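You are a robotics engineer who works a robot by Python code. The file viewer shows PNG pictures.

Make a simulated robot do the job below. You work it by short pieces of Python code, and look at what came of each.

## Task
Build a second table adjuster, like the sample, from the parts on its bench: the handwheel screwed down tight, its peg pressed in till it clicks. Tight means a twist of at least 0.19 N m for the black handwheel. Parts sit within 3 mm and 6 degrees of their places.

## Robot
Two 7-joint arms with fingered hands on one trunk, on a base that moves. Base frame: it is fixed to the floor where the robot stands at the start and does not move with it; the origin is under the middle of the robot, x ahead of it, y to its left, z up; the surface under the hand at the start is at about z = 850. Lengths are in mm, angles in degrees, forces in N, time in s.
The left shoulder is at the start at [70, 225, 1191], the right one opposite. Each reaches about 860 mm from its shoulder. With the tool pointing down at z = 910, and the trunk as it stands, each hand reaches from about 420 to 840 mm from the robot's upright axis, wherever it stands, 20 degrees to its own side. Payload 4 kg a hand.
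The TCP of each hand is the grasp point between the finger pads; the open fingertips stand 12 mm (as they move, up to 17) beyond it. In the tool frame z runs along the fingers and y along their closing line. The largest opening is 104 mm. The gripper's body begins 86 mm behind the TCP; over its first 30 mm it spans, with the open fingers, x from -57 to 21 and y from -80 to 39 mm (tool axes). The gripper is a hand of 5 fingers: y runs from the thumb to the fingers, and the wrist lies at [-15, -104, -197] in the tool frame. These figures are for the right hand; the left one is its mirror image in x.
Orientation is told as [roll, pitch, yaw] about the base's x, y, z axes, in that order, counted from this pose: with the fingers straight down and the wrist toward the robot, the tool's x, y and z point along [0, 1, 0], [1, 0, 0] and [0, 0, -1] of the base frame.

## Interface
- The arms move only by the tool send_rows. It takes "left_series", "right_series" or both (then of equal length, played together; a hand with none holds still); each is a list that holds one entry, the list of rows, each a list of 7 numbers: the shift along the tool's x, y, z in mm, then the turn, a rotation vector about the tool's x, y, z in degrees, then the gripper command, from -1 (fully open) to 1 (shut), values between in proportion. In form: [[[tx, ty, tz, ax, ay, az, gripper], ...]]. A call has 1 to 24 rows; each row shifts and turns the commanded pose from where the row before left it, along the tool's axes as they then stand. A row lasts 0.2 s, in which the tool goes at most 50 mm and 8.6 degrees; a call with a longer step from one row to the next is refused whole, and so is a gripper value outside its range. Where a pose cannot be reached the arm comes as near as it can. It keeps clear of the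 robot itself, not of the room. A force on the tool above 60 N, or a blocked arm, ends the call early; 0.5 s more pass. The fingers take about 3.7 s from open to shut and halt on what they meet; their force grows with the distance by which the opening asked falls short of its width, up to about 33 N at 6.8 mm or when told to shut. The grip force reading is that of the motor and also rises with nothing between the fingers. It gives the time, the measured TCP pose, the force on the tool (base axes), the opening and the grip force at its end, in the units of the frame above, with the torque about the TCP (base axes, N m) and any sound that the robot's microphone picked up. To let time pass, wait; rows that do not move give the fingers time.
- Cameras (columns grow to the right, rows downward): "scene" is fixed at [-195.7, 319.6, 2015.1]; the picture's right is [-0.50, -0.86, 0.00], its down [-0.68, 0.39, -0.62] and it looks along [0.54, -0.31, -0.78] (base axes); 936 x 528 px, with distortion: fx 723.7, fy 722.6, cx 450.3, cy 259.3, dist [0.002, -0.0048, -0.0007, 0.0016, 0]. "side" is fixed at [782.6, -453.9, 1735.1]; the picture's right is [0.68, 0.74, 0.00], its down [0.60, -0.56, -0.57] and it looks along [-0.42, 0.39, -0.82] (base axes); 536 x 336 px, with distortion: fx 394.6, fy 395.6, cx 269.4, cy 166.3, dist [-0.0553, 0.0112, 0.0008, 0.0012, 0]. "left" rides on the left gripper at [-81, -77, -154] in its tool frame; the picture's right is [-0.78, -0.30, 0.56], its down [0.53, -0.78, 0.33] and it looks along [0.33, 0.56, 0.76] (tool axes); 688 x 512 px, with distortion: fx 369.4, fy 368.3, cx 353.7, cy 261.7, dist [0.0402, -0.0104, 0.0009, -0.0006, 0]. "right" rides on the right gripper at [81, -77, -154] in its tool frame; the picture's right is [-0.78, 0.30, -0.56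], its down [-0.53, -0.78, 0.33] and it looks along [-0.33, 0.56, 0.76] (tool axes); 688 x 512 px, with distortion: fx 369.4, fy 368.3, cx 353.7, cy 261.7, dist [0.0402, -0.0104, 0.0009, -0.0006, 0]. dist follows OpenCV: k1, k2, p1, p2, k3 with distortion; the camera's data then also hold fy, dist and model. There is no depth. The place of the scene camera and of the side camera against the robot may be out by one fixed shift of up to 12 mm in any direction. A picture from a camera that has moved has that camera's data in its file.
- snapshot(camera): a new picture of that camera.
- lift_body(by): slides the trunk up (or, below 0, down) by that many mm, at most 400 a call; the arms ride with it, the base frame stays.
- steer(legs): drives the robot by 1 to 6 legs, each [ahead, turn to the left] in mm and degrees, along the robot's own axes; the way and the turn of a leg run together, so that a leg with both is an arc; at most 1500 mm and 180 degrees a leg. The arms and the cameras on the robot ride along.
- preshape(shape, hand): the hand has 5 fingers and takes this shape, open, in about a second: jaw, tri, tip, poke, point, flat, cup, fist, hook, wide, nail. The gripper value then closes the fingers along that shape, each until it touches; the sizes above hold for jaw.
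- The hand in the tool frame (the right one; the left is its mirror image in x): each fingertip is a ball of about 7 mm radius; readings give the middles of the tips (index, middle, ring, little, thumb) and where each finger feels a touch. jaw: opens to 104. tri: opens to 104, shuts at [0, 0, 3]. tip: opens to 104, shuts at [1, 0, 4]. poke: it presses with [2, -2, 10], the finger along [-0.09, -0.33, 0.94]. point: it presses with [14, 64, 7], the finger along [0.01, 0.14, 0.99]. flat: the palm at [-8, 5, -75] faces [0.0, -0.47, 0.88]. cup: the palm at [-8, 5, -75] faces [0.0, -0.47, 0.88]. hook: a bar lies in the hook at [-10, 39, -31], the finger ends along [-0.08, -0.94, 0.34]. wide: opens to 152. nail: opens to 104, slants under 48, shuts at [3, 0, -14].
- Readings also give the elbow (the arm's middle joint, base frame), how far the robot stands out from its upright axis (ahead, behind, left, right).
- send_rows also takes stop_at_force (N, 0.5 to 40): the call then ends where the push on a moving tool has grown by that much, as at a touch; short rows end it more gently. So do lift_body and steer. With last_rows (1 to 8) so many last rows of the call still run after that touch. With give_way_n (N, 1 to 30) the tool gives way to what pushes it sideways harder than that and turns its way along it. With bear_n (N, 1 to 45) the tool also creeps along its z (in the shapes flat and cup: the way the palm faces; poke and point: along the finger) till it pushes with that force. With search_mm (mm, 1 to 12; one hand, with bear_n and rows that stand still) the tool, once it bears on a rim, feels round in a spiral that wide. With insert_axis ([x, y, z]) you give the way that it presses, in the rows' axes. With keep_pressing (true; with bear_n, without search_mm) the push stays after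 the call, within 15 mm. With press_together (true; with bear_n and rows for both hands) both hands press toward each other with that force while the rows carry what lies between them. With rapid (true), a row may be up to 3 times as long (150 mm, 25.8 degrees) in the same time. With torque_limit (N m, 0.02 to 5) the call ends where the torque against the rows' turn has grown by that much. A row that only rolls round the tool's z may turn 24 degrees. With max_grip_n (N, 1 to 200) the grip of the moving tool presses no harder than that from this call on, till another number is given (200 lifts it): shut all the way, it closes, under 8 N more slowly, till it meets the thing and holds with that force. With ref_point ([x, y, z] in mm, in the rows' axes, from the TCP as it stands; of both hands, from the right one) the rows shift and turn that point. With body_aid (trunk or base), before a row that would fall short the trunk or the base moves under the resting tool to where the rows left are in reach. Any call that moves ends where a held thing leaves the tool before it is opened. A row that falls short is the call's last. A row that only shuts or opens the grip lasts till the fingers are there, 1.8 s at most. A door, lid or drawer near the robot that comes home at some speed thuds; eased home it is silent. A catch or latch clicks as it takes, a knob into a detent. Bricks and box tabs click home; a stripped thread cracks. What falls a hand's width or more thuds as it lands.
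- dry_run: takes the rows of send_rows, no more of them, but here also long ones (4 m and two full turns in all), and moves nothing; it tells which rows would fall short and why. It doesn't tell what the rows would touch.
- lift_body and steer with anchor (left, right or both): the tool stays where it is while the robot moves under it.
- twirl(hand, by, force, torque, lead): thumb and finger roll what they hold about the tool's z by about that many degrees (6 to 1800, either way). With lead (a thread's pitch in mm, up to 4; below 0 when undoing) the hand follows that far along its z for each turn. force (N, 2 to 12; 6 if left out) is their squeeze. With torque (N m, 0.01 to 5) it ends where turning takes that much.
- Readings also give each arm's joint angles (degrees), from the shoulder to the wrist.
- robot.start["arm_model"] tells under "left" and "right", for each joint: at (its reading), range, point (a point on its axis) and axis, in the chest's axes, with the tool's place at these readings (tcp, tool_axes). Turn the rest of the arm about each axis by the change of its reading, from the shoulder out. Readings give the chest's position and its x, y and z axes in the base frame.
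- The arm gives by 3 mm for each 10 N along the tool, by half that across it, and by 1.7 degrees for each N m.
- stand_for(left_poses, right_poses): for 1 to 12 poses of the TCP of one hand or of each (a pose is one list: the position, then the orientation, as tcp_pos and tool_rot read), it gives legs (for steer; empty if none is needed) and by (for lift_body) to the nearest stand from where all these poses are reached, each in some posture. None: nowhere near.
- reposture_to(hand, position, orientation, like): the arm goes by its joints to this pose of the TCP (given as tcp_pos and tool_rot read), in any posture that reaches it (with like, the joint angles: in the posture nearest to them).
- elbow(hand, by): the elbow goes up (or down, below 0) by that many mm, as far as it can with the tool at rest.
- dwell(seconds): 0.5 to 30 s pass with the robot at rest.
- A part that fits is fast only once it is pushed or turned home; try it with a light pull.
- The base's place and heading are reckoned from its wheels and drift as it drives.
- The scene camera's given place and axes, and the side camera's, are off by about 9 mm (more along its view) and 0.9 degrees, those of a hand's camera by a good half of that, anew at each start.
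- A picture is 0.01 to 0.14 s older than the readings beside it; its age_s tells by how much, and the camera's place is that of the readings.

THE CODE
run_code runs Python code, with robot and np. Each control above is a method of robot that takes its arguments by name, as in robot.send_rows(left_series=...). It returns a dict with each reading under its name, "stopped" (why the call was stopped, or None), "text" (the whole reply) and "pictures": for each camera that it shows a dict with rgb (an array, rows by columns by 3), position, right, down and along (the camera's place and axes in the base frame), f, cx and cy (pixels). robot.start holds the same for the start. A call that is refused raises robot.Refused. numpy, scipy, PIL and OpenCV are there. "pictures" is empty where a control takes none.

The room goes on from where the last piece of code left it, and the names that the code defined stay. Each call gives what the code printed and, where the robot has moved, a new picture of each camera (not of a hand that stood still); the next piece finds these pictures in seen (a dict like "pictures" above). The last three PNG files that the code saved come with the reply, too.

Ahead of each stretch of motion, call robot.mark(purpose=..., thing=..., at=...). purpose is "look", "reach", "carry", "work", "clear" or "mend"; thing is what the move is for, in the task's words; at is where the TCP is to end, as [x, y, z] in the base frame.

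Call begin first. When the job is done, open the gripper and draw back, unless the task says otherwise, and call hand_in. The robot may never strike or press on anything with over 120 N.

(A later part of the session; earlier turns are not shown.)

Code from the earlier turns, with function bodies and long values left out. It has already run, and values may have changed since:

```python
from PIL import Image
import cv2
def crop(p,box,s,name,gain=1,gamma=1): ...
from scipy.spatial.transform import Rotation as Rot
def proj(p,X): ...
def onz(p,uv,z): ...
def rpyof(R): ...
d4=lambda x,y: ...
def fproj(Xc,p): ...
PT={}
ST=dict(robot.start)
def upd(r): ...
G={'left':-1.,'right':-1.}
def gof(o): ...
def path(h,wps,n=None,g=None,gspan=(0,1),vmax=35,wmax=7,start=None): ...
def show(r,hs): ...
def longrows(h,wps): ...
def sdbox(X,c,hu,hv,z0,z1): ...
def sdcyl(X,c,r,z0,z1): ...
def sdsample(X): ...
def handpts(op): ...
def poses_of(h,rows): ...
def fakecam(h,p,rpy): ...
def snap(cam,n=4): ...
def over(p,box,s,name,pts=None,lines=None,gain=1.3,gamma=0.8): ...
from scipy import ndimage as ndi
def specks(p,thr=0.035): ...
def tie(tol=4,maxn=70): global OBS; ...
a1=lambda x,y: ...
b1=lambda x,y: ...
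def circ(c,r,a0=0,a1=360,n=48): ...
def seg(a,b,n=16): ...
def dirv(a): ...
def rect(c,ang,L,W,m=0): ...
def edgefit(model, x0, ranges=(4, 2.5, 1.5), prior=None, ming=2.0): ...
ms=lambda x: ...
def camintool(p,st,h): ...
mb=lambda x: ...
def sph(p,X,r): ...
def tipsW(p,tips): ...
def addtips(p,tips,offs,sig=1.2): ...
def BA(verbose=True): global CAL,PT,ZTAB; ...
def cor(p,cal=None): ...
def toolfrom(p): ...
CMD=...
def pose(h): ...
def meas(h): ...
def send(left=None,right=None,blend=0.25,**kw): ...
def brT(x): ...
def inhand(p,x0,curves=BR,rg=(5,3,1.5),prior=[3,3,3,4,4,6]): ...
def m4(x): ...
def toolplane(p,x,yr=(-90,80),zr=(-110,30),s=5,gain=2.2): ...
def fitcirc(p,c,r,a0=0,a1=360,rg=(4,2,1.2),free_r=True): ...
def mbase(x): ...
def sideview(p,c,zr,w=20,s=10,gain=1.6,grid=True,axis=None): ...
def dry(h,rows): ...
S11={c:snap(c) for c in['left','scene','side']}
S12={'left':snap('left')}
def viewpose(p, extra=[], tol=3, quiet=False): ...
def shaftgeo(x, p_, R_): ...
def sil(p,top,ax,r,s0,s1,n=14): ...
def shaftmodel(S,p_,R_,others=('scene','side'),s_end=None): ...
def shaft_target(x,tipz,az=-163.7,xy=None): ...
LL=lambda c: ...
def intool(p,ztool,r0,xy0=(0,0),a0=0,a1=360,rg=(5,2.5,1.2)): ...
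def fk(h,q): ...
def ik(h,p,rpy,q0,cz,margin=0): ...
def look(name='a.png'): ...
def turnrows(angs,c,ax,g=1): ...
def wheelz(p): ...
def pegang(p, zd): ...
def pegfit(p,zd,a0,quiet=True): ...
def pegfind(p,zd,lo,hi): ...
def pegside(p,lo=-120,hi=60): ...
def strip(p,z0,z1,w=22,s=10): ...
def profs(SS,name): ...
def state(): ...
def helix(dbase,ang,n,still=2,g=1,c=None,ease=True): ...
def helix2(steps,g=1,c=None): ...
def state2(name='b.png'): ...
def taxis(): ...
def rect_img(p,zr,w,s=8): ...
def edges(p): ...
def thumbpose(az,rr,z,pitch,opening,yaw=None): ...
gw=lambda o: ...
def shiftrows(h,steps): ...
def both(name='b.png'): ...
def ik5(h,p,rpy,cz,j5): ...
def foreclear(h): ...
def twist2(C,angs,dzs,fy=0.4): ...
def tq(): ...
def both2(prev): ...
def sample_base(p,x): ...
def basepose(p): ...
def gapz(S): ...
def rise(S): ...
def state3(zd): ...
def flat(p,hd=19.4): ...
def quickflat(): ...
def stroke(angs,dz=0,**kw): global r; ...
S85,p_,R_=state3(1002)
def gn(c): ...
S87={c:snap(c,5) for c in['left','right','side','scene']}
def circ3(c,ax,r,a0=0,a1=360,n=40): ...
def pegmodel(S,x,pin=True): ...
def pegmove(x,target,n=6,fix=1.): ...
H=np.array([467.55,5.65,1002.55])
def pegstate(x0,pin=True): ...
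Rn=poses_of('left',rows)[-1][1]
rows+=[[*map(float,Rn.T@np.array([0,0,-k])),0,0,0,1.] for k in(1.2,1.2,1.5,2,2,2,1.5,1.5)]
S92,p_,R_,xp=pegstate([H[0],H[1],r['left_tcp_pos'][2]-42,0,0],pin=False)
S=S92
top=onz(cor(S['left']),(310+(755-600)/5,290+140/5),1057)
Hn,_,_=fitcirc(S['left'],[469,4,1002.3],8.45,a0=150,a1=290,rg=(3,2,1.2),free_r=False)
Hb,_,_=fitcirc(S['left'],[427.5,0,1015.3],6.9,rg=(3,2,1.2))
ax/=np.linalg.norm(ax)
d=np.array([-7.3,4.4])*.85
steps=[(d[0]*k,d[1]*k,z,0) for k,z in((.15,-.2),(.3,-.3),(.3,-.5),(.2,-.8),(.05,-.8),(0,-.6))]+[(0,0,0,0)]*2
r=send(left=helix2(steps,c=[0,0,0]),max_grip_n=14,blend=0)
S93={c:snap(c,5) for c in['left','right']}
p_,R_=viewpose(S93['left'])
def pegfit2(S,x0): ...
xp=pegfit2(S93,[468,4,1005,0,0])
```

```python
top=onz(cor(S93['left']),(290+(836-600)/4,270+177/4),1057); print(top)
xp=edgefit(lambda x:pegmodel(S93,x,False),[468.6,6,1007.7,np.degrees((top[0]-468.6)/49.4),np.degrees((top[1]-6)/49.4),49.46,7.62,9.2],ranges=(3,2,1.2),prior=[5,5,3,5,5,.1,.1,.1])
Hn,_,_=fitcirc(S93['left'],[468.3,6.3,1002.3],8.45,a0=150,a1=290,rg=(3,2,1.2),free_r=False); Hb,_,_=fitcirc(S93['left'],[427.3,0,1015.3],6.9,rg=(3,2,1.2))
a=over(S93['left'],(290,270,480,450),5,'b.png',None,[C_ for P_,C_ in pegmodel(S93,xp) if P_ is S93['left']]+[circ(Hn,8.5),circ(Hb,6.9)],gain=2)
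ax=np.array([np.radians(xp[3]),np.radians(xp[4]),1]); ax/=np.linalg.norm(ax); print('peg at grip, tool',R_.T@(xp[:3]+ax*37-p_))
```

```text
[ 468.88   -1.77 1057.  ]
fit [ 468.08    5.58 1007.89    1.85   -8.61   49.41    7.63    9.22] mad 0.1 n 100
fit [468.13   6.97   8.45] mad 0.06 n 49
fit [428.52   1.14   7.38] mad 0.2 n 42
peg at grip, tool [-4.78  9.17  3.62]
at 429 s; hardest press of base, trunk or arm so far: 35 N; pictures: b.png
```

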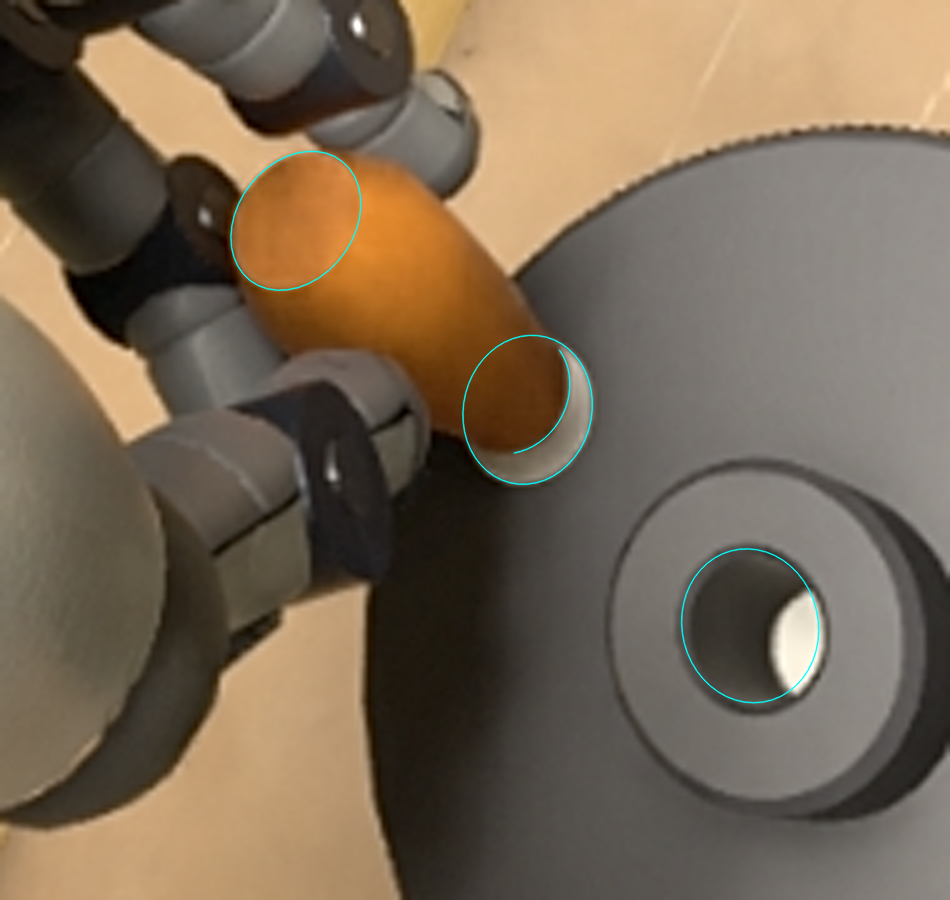

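```python
robot.mark(purpose="mend",thing="the cocked peg upright",at=[461,13,1048])
def swing(x,piv,fix,n,dzs):
    ax=np.array([np.radians(x[3]),np.radians(x[4]),1.]); ax/=np.linalg.norm(ax); rv=fix*np.cross(ax,[0,0,1.])
    uu=np.linspace(0,1,n+1); ee=np.r_[np.diff(0.45*uu+0.55*(3*uu**2-2*uu**3)),np.zeros(len(dzs)-n)]; p,R=p_.copy(),R_.copy(); rows=[]
    for k,dz in zip(ee,dzs):
        Q=Rot.from_rotvec(rv*k).as_matrix(); p2=piv+Q@(p-piv); R2=Q@R
        rows.append([*map(float,R.T@(p2-p+[0,0,dz])),*map(float,np.degrees(Rot.from_matrix(R.T@R2).as_rotvec())),float(G['left'])]); p,R=p2,R2
    return rows
r=send(left=swing(xp,np.array([468.1,6.8,1000]),.9,6,[2,1.2,.3,0,0,0,0,0]),blend=0)
def findtop(p,z):
    # centre of the peg's top face: the end of the orange blob nearest the fingers' knuckles
    q=cor(p); best=None; f=p['f32']; o=ndi.gaussian_filter((f[...,0]-f[...,2])/(f.sum(2)+10),.7); g=np.hypot(*np.gradient(o))+.01*np.hypot(*np.gradient(ndi.gaussian_filter(f[...,0],.7)))
    for dx in np.arange(-10,10.1,.5):
        for dy in np.arange(-10,10.1,.5):
            c=np.array([468+dx,6+dy,z]); uv=proj(q,circ(c,7.05,n=24)); ui=proj(q,circ(c,5.5,n=24))
            s=ndi.map_coordinates(g,[uv[:,1],uv[:,0]],order=1).mean()+min(.4,ndi.map_coordinates(o,[ui[:,1],ui[:,0]],order=1).min())
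            if best is None or s>best[0]: best=(s,c)
    return best[1]
def shoulder(p):
    q=cor(p); d=H-q['position']; d[2]=0; d/=np.linalg.norm(d); e=np.cross(d,[0,0,1]); U,Z=np.meshgrid(np.arange(-3,4,.25),np.arange(1001,1020,.1)); X=H+U.reshape(-1,1)*e; X[:,2]=Z.ravel(); uv=proj(q,X)
    f=p['f32']; o=(f[...,0]-f[...,2])/(f.sum(2)+10); pr=ndi.map_coordinates(o,[uv[:,1],uv[:,0]],order=1).reshape(U.shape).mean(1); return 1001+.1*np.argmax(pr>.5*(pr[-1]+pr.min()))
def pegstate2():
    S={c:snap(c,5) for c in['left','right']}; p,R=viewpose(S['left']); viewpose(S['right'],quiet=True); zs=shoulder(S['right']); t=findtop(S['left'],zs+49.3)
    x=edgefit(lambda x:pegmodel(S,x,False),[468,6,zs,np.degrees((t[0]-468)/49.4),np.degrees((t[1]-6)/49.4),49.44,7.62,9.2],ranges=(4,2.5,1.2),prior=[5,5,1,8,8,.1,.1,.1])
    a=over(S['left'],(290,270,480,450),4,'b.png',None,[C_ for P_,C_ in pegmodel(S,x,False) if P_ is S['left']],gain=2)
    Image.fromarray(np.hstack([sideview(S['right'],H,(983,1055),30,10,gain=2.2),a])).save('b.png'); print('shoulder',zs,flat(S['right']),ST['left_fingertips'])
    ax=np.array([np.radians(x[3]),np.radians(x[4]),1]); print('peg at grip, tool',R.T@(x[:3]+ax*(p[2]-3.5-x[2])-p)); return S,p,R,x
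S94,p_,R_,xp=pegstate2()
```

```text
left meas-cmd [-0.39  0.62  1.23] [0.77 0.14 0.38]
t 430.6 stopped: None
left tcp_pos=[461.6, 13.9, 1048.9] tool_rot=[-6.4, -5.7, -19.3] force=[0.6, -0.7, 3.1] ft_torque=[-0.04, -0.02, 0.01] opening=3.5 gripper_force=14.8 joint angles=[83.4, 33.9, -74.1, 127.4, 54.1, -84.1, 73.2]
  | left_mean force: [0.5, -0.36, 1.78]
  | left_touch: [[-12.2, 16.4, 5.2], [5.8, 5.2, 0.3], -, -, [0.5, -1.0, 2.7]]
  | right_mean force: [0.29, -0.06, 0.07]
  | left joints allow a turn about the tool's z of: [230.0, -150.0]
  | hardest press of base, trunk or arm so far: 35 N
view 24 [ 0.4   0.18  0.23 -0.1  -0.01  0.02] tool [ 460.57   14.92 1047.22] [ -6.32  -5.58 -19.34]
fit [ 467.53    8.14 1007.8     0.38   -1.97   49.43    7.61    9.23] mad 0.09 n 102
shoulder 1007.2 {'ul': np.float64(-4.92), 'un': np.float64(2.65), 'ur': np.float64(7.17), 'width': np.float64(12.09), 'blue': np.float64(7.57), 'theta': np.float64(-6.2)} [[-14.8, 18.5, 7.6], [10.7, 0.9, 1.1], [24.7, -4.4, -65.4], [36.8, -5.7, -69.4], [0.8, -5.7, 0.5]]
peg at grip, tool [-4.66  9.06  4.94]
at 431 s; hardest press of base, trunk or arm so far: 35 N; pictures: scene, left, side, b.png
```

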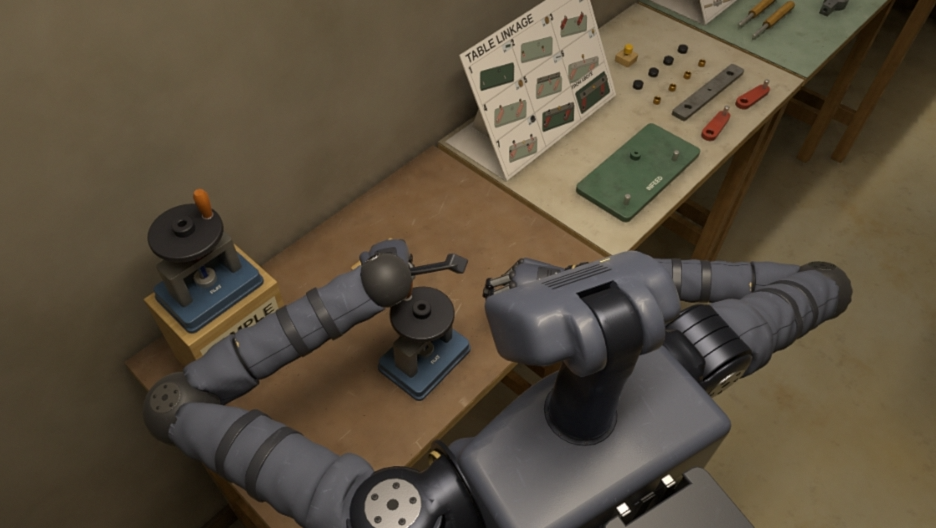

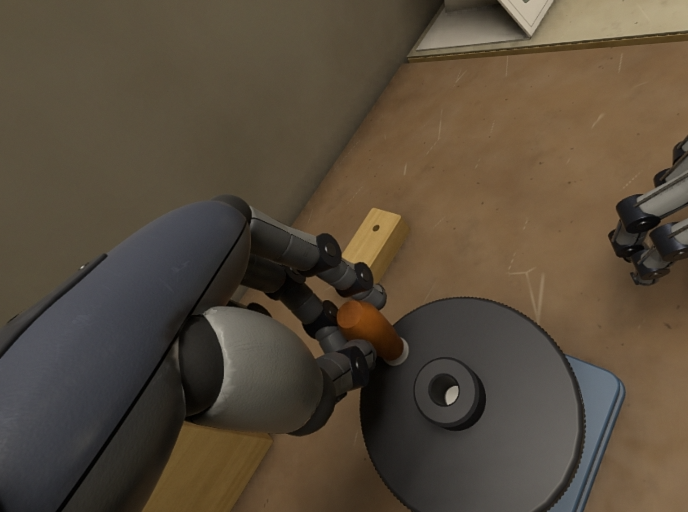

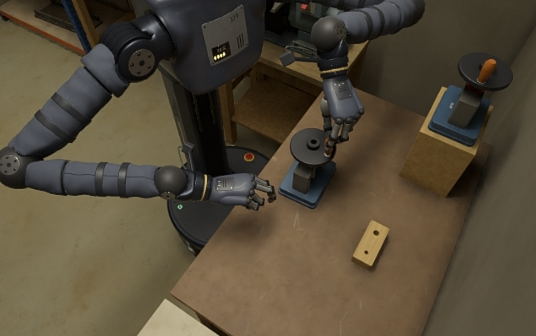

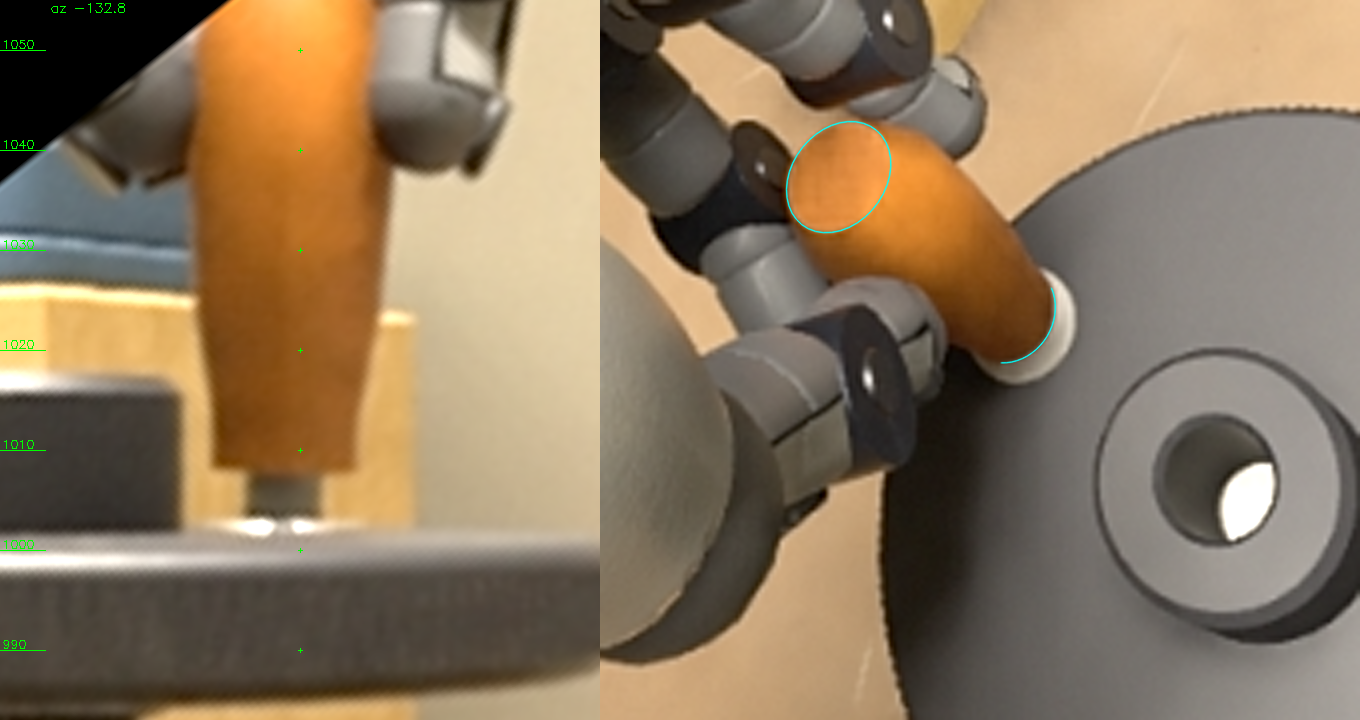

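```python
robot.mark(purpose="work",thing="press the peg in",at=[461,8,1041])
rows=swing(xp,np.array([467.5,8.4,1000]),1.5,4,[0,0,0,0,-1.5,-2.5,-2.5,-2.5,-2,-1,0,0])
for i,k in enumerate((.17,.33,.33,.17)):
    dd=R_.T@np.array([.7*k,-7.6*k,0])
    for j in range(3): rows[i][j]+=float(dd[j])
r=send(left=rows,max_grip_n=18,blend=0)
S95,p_,R_,xp=pegstate2()
```

```text
left meas-cmd [-1.87  1.88  4.68] [ 0.39 -0.15  0.57]
t 433.2 stopped: None
left tcp_pos=[460.3, 9.8, 1040.1] tool_rot=[-9.4, -7.5, -18.8] force=[1.3, 0.1, 9.8] ft_torque=[-0.04, -0.04, -0.01] opening=3.7 gripper_force=17.8 joint angles=[80.5, 35.0, -74.0, 128.6, 50.5, -81.1, 74.8]
  | left_mean force: [0.51, 0.5, 9.92]
  | left_touch: [[-12.3, 16.6, 6.2], [4.7, 3.1, 1.6], -, -, [1.4, -1.9, 0.1]]
  | right_mean force: [-0.19, 0.02, 0.28]
  | left joints allow a turn about the tool's z of: [230.0, -100.0]
  | heard: snap
  | hardest press of base, trunk or arm so far: 35 N
view 27 [ 0.42 -0.8  -0.47  0.02  0.03  0.04] tool [ 460.27   10.33 1039.2 ] [ -9.29  -7.4  -18.86]
fit [ 468.54    3.12 1003.08   -2.24   -1.65   49.39    7.65    9.22] mad 0.11 n 99
shoulder 1003.1 {'ul': np.float64(-4.65), 'un': np.float64(2.28), 'ur': np.float64(7.45), 'width': np.float64(12.1), 'blue': np.float64(6.93), 'theta': np.float64(0.2)} [[-14.1, 19.3, 6.2], [10.5, -0.5, -0.1], [24.7, -4.4, -65.4], [36.8, -5.7, -69.4], [0.8, -5.7, 0.5]]
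peg at grip, tool [-4.63  8.72  5.48]
at 433 s; hardest press of base, trunk or arm so far: 35 N; pictures: scene, left, side, b.png
```

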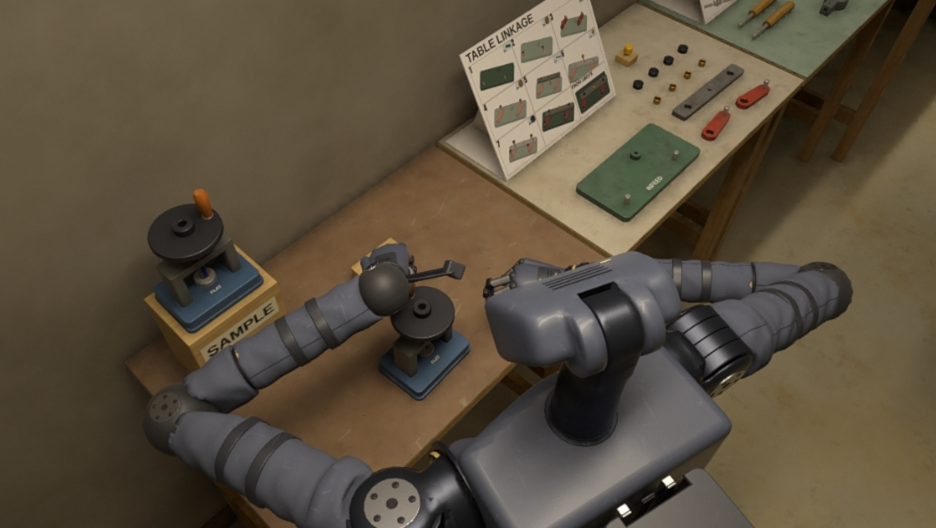

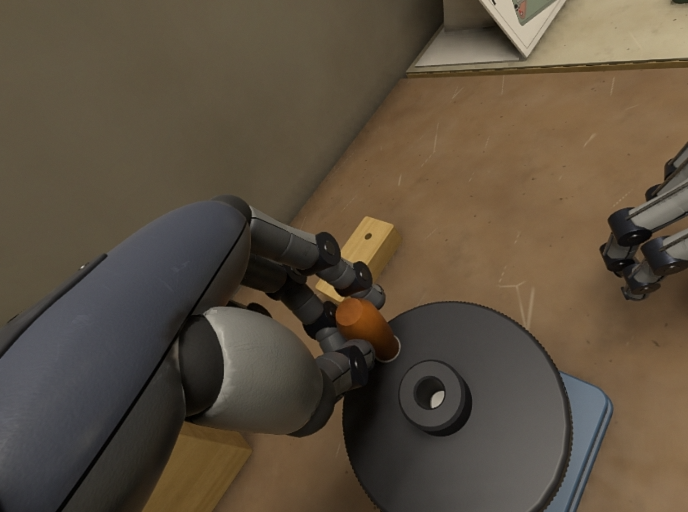

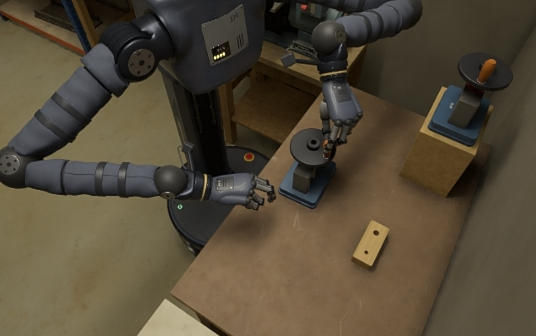

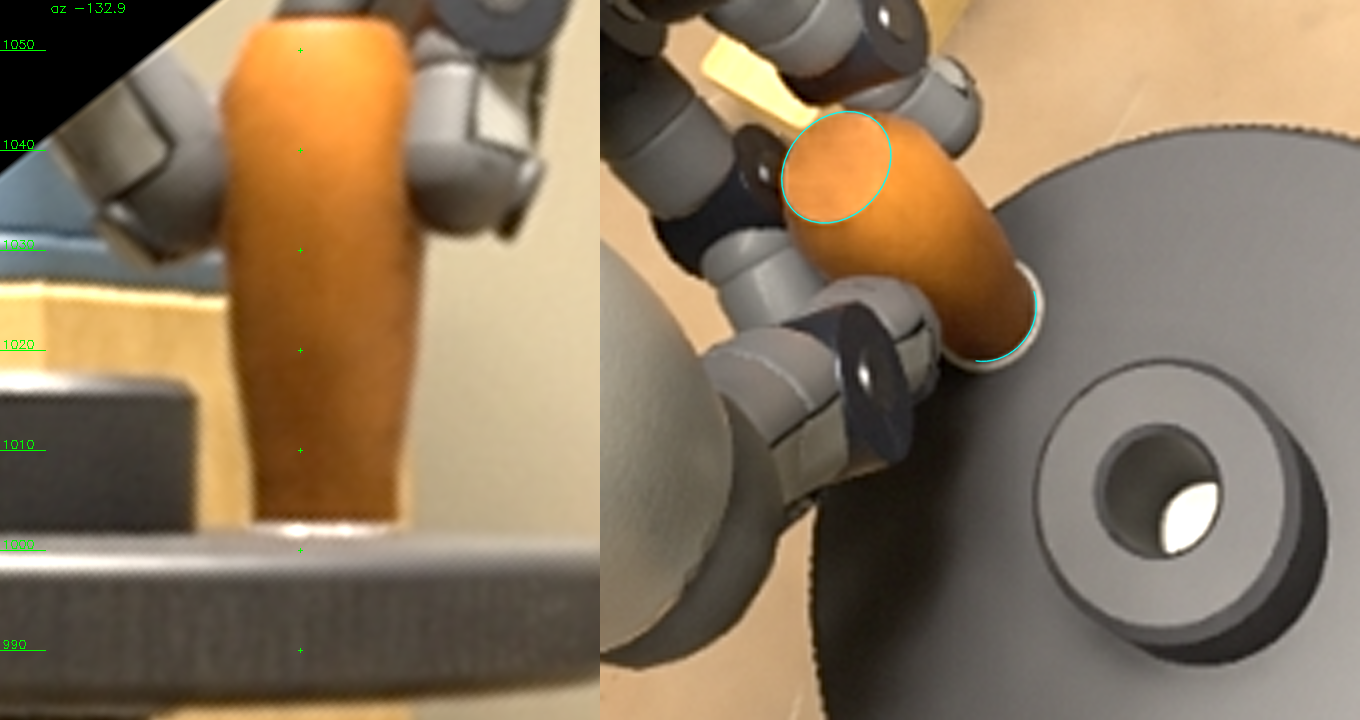

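```python
robot.mark(purpose="work",thing="seat the peg and try it with a light pull",at=[462,9,1042])
rows=swing(xp,np.array([468.5,3.1,1001]),.8,3,[-1,-1.2,-.5,0,1.5,3,3,2,1,0,0,0])
for i,k in zip((4,5,6,7),(.17,.33,.33,.17)):
    dd=R_.T@np.array([0,-1.5*k,0])
    for j in range(3): rows[i][j]+=float(dd[j])
r=send(left=rows,blend=0)
S96,p_,R_,xp=pegstate2(); print(edges(S96['right']),edges(S87['right']))
```

```text
left meas-cmd [-1.49  2.55 -0.82] [0.63 0.18 0.07]
t 435.9 stopped: None
left tcp_pos=[461.9, 9.9, 1042.5] tool_rot=[-11.0, -5.9, -19.1] force=[-1.3, 0.1, -4.1] ft_torque=[0.0, 0.05, 0.01] opening=3.6 gripper_force=18.0 joint angles=[80.2, 35.4, -72.9, 127.6, 53.1, -80.0, 73.8]
  | left_mean force: [-0.98, 0.06, -4.31]
  | left_touch: [[-11.0, 14.5, 4.4], -, -, -, [2.4, -1.9, 2.4]]
  | right_mean force: [-0.06, 0.4, 0.19]
  | left joints allow a turn about the tool's z of: [230.0, -150.0]
  | hardest press of base, trunk or arm so far: 35 N
view 27 [ 0.76  0.18 -0.95 -0.03  0.02  0.04] tool [ 461.3     9.6  1040.11] [-10.92  -5.82 -19.1 ]
fit [ 466.58    2.46 1003.84    0.77   -0.58   48.67    7.68    9.29] mad 0.09 n 102
shoulder 1004.2 {'ul': np.float64(-4.99), 'un': np.float64(1.78), 'ur': np.float64(7.14), 'width': np.float64(12.13), 'blue': np.float64(6.77), 'theta': np.float64(1.9)} [[-13.9, 18.8, 5.4], [10.5, -0.5, -0.1], [24.7, -4.4, -65.4], [36.8, -5.7, -69.4], [1.7, -7.4, 0.7]]
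peg at grip, tool [-4.29  7.46  5.18]
[988.3  999.76 988.63 959.03] [988.67 999.75 988.29 958.92]
at 436 s; hardest press of base, trunk or arm so far: 35 N; pictures: scene, side, b.png
```

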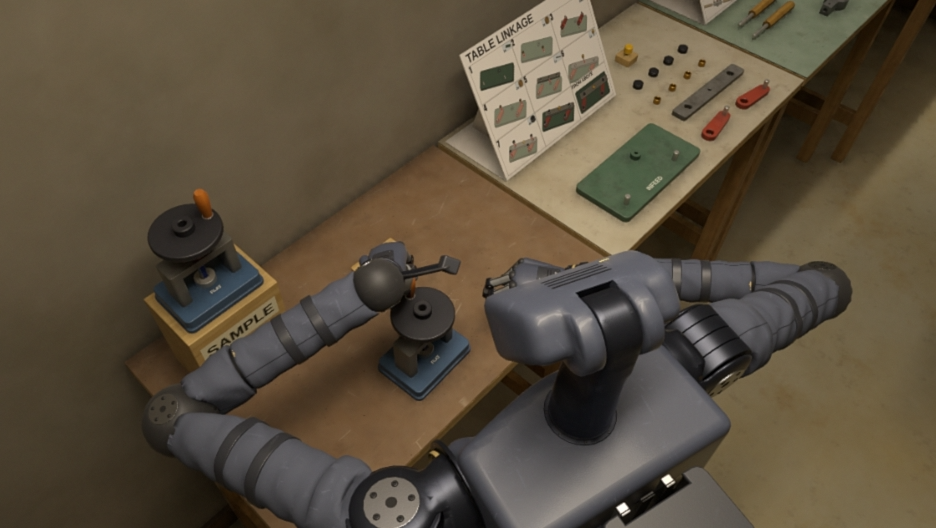

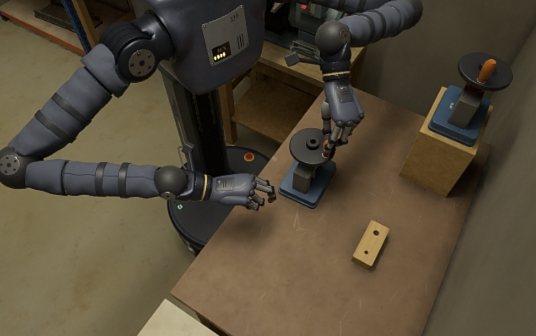

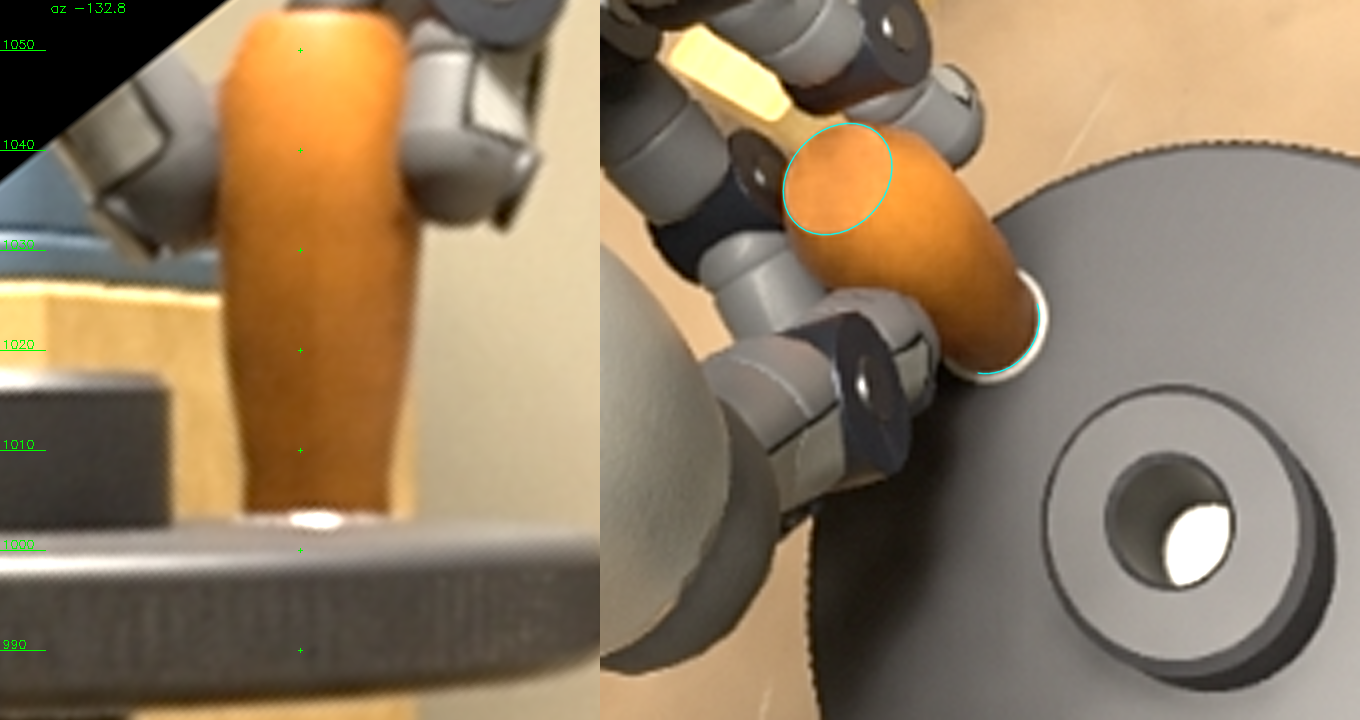

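```python
robot.mark(purpose="clear",thing="the handwheel's peg",at=[467,5,1040])
ks=[.1,.25,.3,.25,.1,0]; rows=[]
for i,k in enumerate(ks):
    dd=np.array([-2.5*k,7.5*k,0])+R_.T@np.array([0,0,(-1.5,-.8,0,0,0,0)[i]]); rows.append([*map(float,dd),0,0,0,float(gof(14+5*i))])
r=send(left=rows,blend=0)
S97,p_,R_,xp=pegstate2()
# calibrate the stripe's half angle from the face-on close-ups
for S in(S11,S12):
    q=cor(S['left']); c=PT['shaft']; d=c-q['position']; d[2]=0; d/=np.linalg.norm(d); e=np.cross(d,[0,0,1]); U,Z=np.meshgrid(np.arange(-10,10,.05),np.arange(880,892,.2)); X=c+U.reshape(-1,1)*e-4.8*d; X[:,2]=Z.ravel()+12
    uv=proj(q,X).astype(np.float32); a=cv2.remap(S['left']['f32'].astype(np.float32),uv[:,0].reshape(U.shape),uv[:,1].reshape(U.shape),cv2.INTER_CUBIC).mean(0)[:,0]
    g=ndi.gaussian_filter1d(a,5,order=1); u0,u1=-10+.05*g.argmin(),-10+.05*g.argmax(); print(u0,u1,'half angle',np.degrees(np.arcsin(u1/6)-np.arcsin(u0/6))/2)
```

```text
left meas-cmd [-1.48  0.92 -2.12] [ 0.63 -0.02 -0.03]
t 437.8 stopped: None
left tcp_pos=[468.1, 3.5, 1040.2] tool_rot=[-11.0, -6.1, -19.2] force=[-0.5, 0.2, -0.2] ft_torque=[0.04, 0.03, 0.0] opening=37.3 gripper_force=0.2 joint angles=[80.2, 34.3, -73.1, 125.8, 52.7, -79.6, 73.3]
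  | left joints allow a turn about the tool's z of: [230.0, -150.0]
  | hardest press of base, trunk or arm so far: 35 N
view 26 [ 0.52 -0.38 -0.61  0.04 -0.03 -0.02] tool [ 468.36    3.99 1040.09] [-10.94  -5.99 -19.09]
fit [ 468.5     5.52 1003.87    0.56   -9.37   49.45    7.56    9.19] mad 0.28 n 79
shoulder 1003.5 {'ul': np.float64(-4.87), 'un': np.float64(1.4), 'ur': np.float64(7.32), 'width': np.float64(12.19), 'blue': np.float64(6.27), 'theta': np.float64(7.2)} [[-9.2, 27.4, 4.0], [9.0, 25.7, 3.4], [25.2, -7.0, -54.6], [36.9, -8.0, -62.3], [0.3, -27.7, 3.1]]
peg at grip, tool [-2.71  1.31  4.25]
-4.6 2.700000000000001 half angle 38.39958938029407
-4.75 2.450000000000001 half angle 38.22085916011596
at 438 s; hardest press of base, trunk or arm so far: 35 N; pictures: scene, left, side, b.png
```

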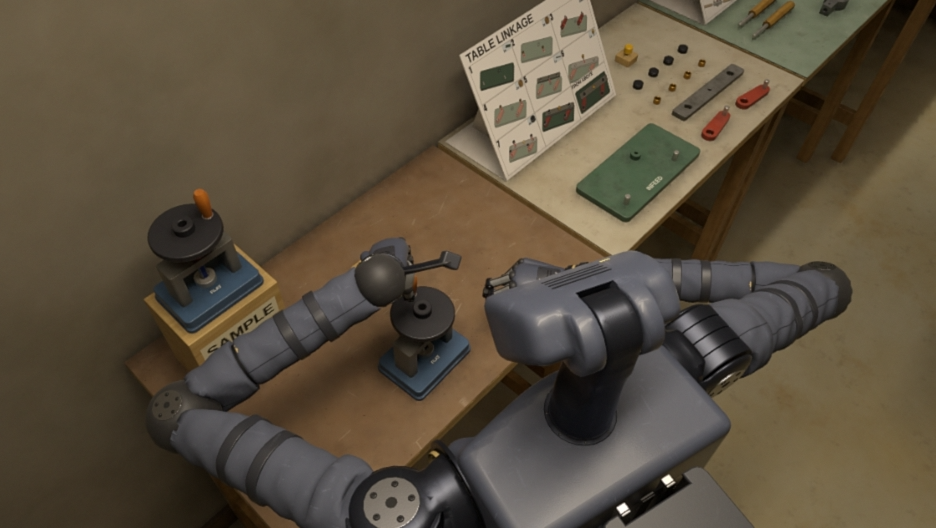

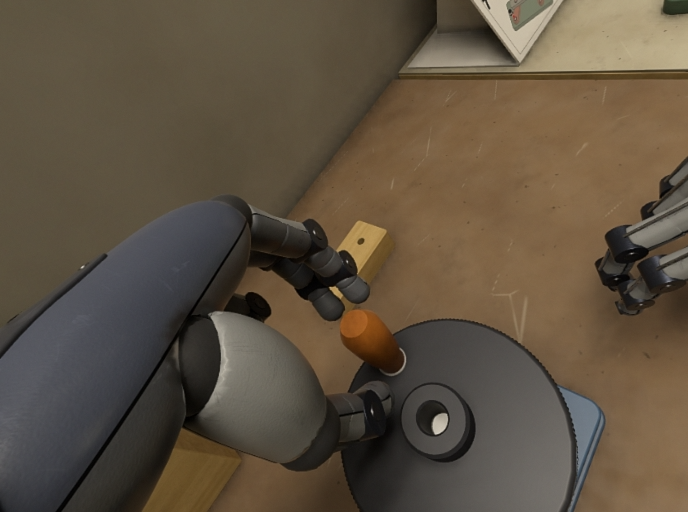

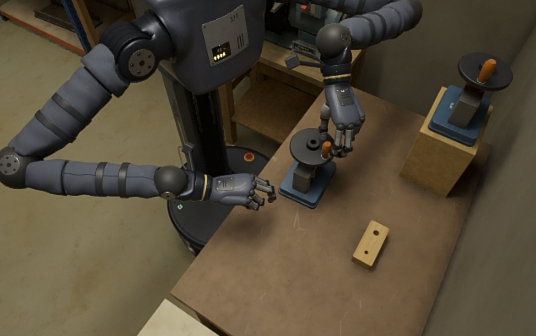

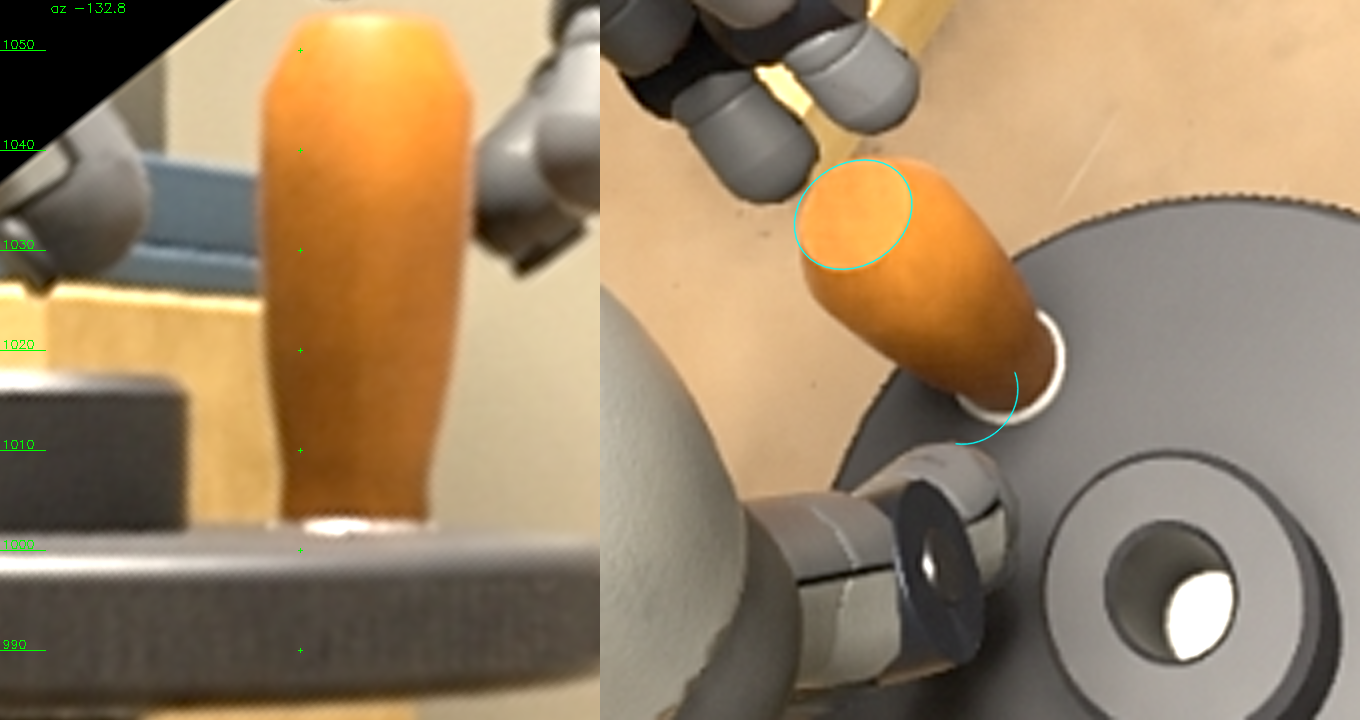

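```python
pr=snap('right',10); viewpose(pr,quiet=True); print(flat(pr))
xp=edgefit(lambda x:pegmodel(S97,x,False),[468.7,-1.3,1003.3,0.3,-1,49.44,7.62,9.2],ranges=(3,2,1.2),prior=[5,5,1,8,8,.1,.1,.1])
Hn,_,_=fitcirc(S97['left'],[xp[0],xp[1],1002.5],8.45,a0=140,a1=270,rg=(2,1.2),free_r=False)
Hb,_,_=fitcirc(S97['left'],[427,0,1015.3],14.8,rg=(3,2,1.2)); print('peg angle now',np.degrees(np.arctan2(*(Hn[:2]-Hb[:2])[::-1])))
Hb5,_,_=fitcirc(S85['left'],[427,0,1015.3],6.9,rg=(3,2,1.2))
ims=[]
for a in(-34.5,-31.5,-28.5):
    c=np.r_[Hb5[:2],1002.5]+41.7*dirv(a); ims.append(over(S85['left'],(295,298,335,338),14,'c.png',None,[circ(c,8.45),circ(c,4.5)],gain=2.5))
Image.fromarray(np.hstack(ims)).save('b.png')
```

```text
{'ul': np.float64(-4.86), 'un': np.float64(1.42), 'ur': np.float64(7.33), 'width': np.float64(12.19), 'blue': np.float64(6.27), 'theta': np.float64(7.2)}
fit [ 467.93   -1.45 1003.19    2.12   -1.26   48.17    7.67    9.28] mad 0.09 n 100
fit [468.34  -1.31   8.45] mad 0.06 n 51
fit [427.73   0.21  14.64] mad 0.09 n 51
peg angle now -2.1339086864970334
fit [428.25   0.33   7.65] mad 0.12 n 51
at 438 s; hardest press of base, trunk or arm so far: 35 N; pictures: c.png, b.png
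```

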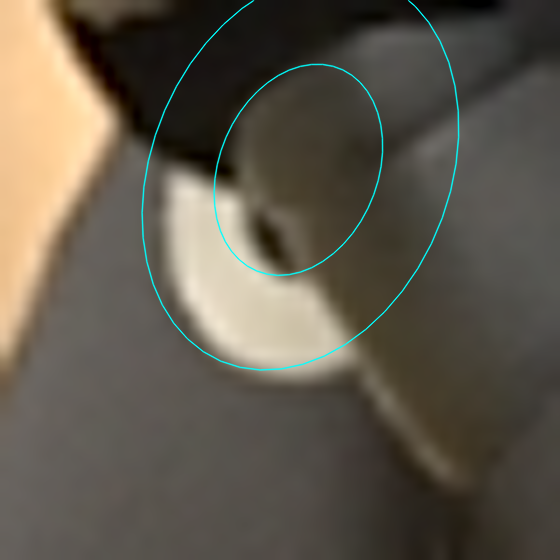

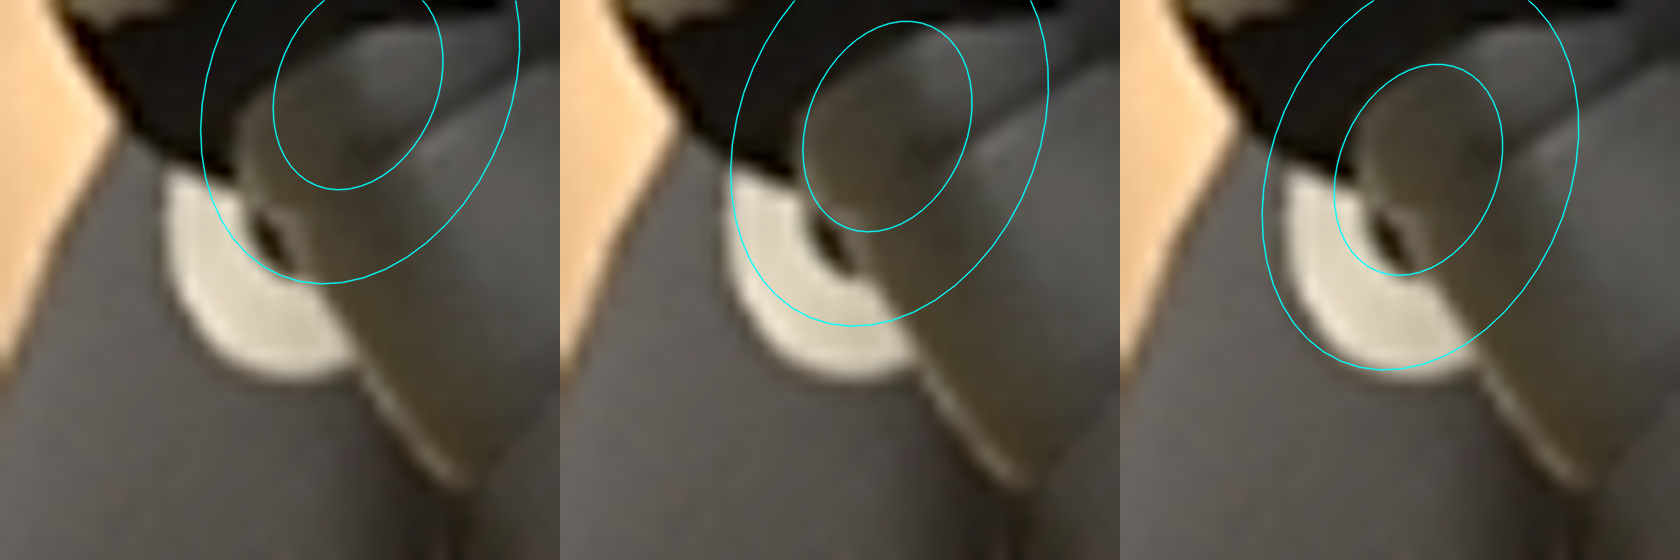

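```python
robot.mark(purpose="clear",thing="the finished table adjuster",at=[450,110,1130])
CMD['left']=(p_,rpyof(R_)); pq,Rq=toolfrom(pr); CMD['right']=(pq,rpyof(Rq))
rl=path('left',[[p_[0],p_[1]-1,1076,-8,-4.5,-20],[462,45,1118,-2,-1,-25],[450,110,1130,0,0,-32]],n=12,g=gof(75),gspan=(0,.9),vmax=15)
rr_=path('right',[[412,-240,945,0,-36,62]],n=12,g=gof(75))
t=robot.dry_run(left_series=[rl],right_series=[rr_])['text'].split('\n')[0]; print(t)
q0,_=ik('left',[450,110,1130],[0,0,-32],np.array(ST['left_joint angles'],float),1184); print((fk('left',q0)[2][[3,5]]+[0,0,1184]).round(0))
if t.startswith('every row'): r=send(left=rl,right=rr_,blend=0)
S98={c:snap(c,6) for c in['left','right','side','scene']}; viewpose(S98['right']); viewpose(S98['left'])
print(flat(S98['right']),edges(S98['right']),basepose(S98['scene']))
Image.fromarray(np.hstack([sideview(S98['right'],[426.5,.6,997],(840,1065),85,4,gain=2.2),sideview(S98['right'],[621,296,1186],(840+189.3,1065+189.3),85,4,gain=2.2,grid=False)[:900]])).save('b.png')
_=crop(S98['scene'],(120,170,500,410),4,'c.png',1.8,.8)
```

```text
every row is in reach
[[ 309.  453. 1196.]
 [ 369.  178. 1327.]]
left meas-cmd [ 0.9 -0.2  1.1] [-0.2 -0.3  0.3]
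right meas-cmd [0.5 0.9 1.6] [ 0.  -0.5 -0. ]
t 440.7 stopped: None
left tcp_pos=[450.9, 109.8, 1131.1] tool_rot=[-0.2, -0.3, -31.7] force=[-0.2, -0.1, -0.8] ft_torque=[0.0, 0.0, 0.01] opening=75.7 gripper_force=0.1 joint angles=[91.2, 47.4, -62.2, 124.6, 80.7, -86.7, 44.6]
right tcp_pos=[412.5, -239.1, 946.6] tool_rot=[0.0, -36.5, 62.0] force=[0.1, 0.0, 0.0] ft_torque=[0.02, -0.02, 0.0] opening=75.0 gripper_force=0.0 joint angles=[-24.8, 72.8, 7.3, 119.2, 139.8, -36.2, -80.6]
  | left joints allow a turn about the tool's z of: [200.0, -160.0]
  | right joints allow a turn about the tool's z of: [30.0, -160.0]
  | hardest press of base, trunk or arm so far: 35 N
view 10 [-0.56  0.54 -0.66 -0.   -0.02  0.05] tool [ 411.97 -240.12  945.17] [  0.07 -36.28  61.97]
view 35 [-0.11 -0.1  -0.36 -0.02  0.06 -0.05] tool [ 450.28  110.84 1130.18] [ -0.12  -0.21 -31.7 ]
{'ul': np.float64(-4.51), 'un': np.float64(0.42), 'ur': np.float64(7.62), 'width': np.float64(12.13), 'blue': np.float64(4.93), 'theta': np.float64(7.1)} [988.52 999.17 986.97 958.81] [427.31   1.14  19.51]
at 441 s; hardest press of base, trunk or arm so far: 35 N; pictures: scene, right, left, side, b.png, c.png
```

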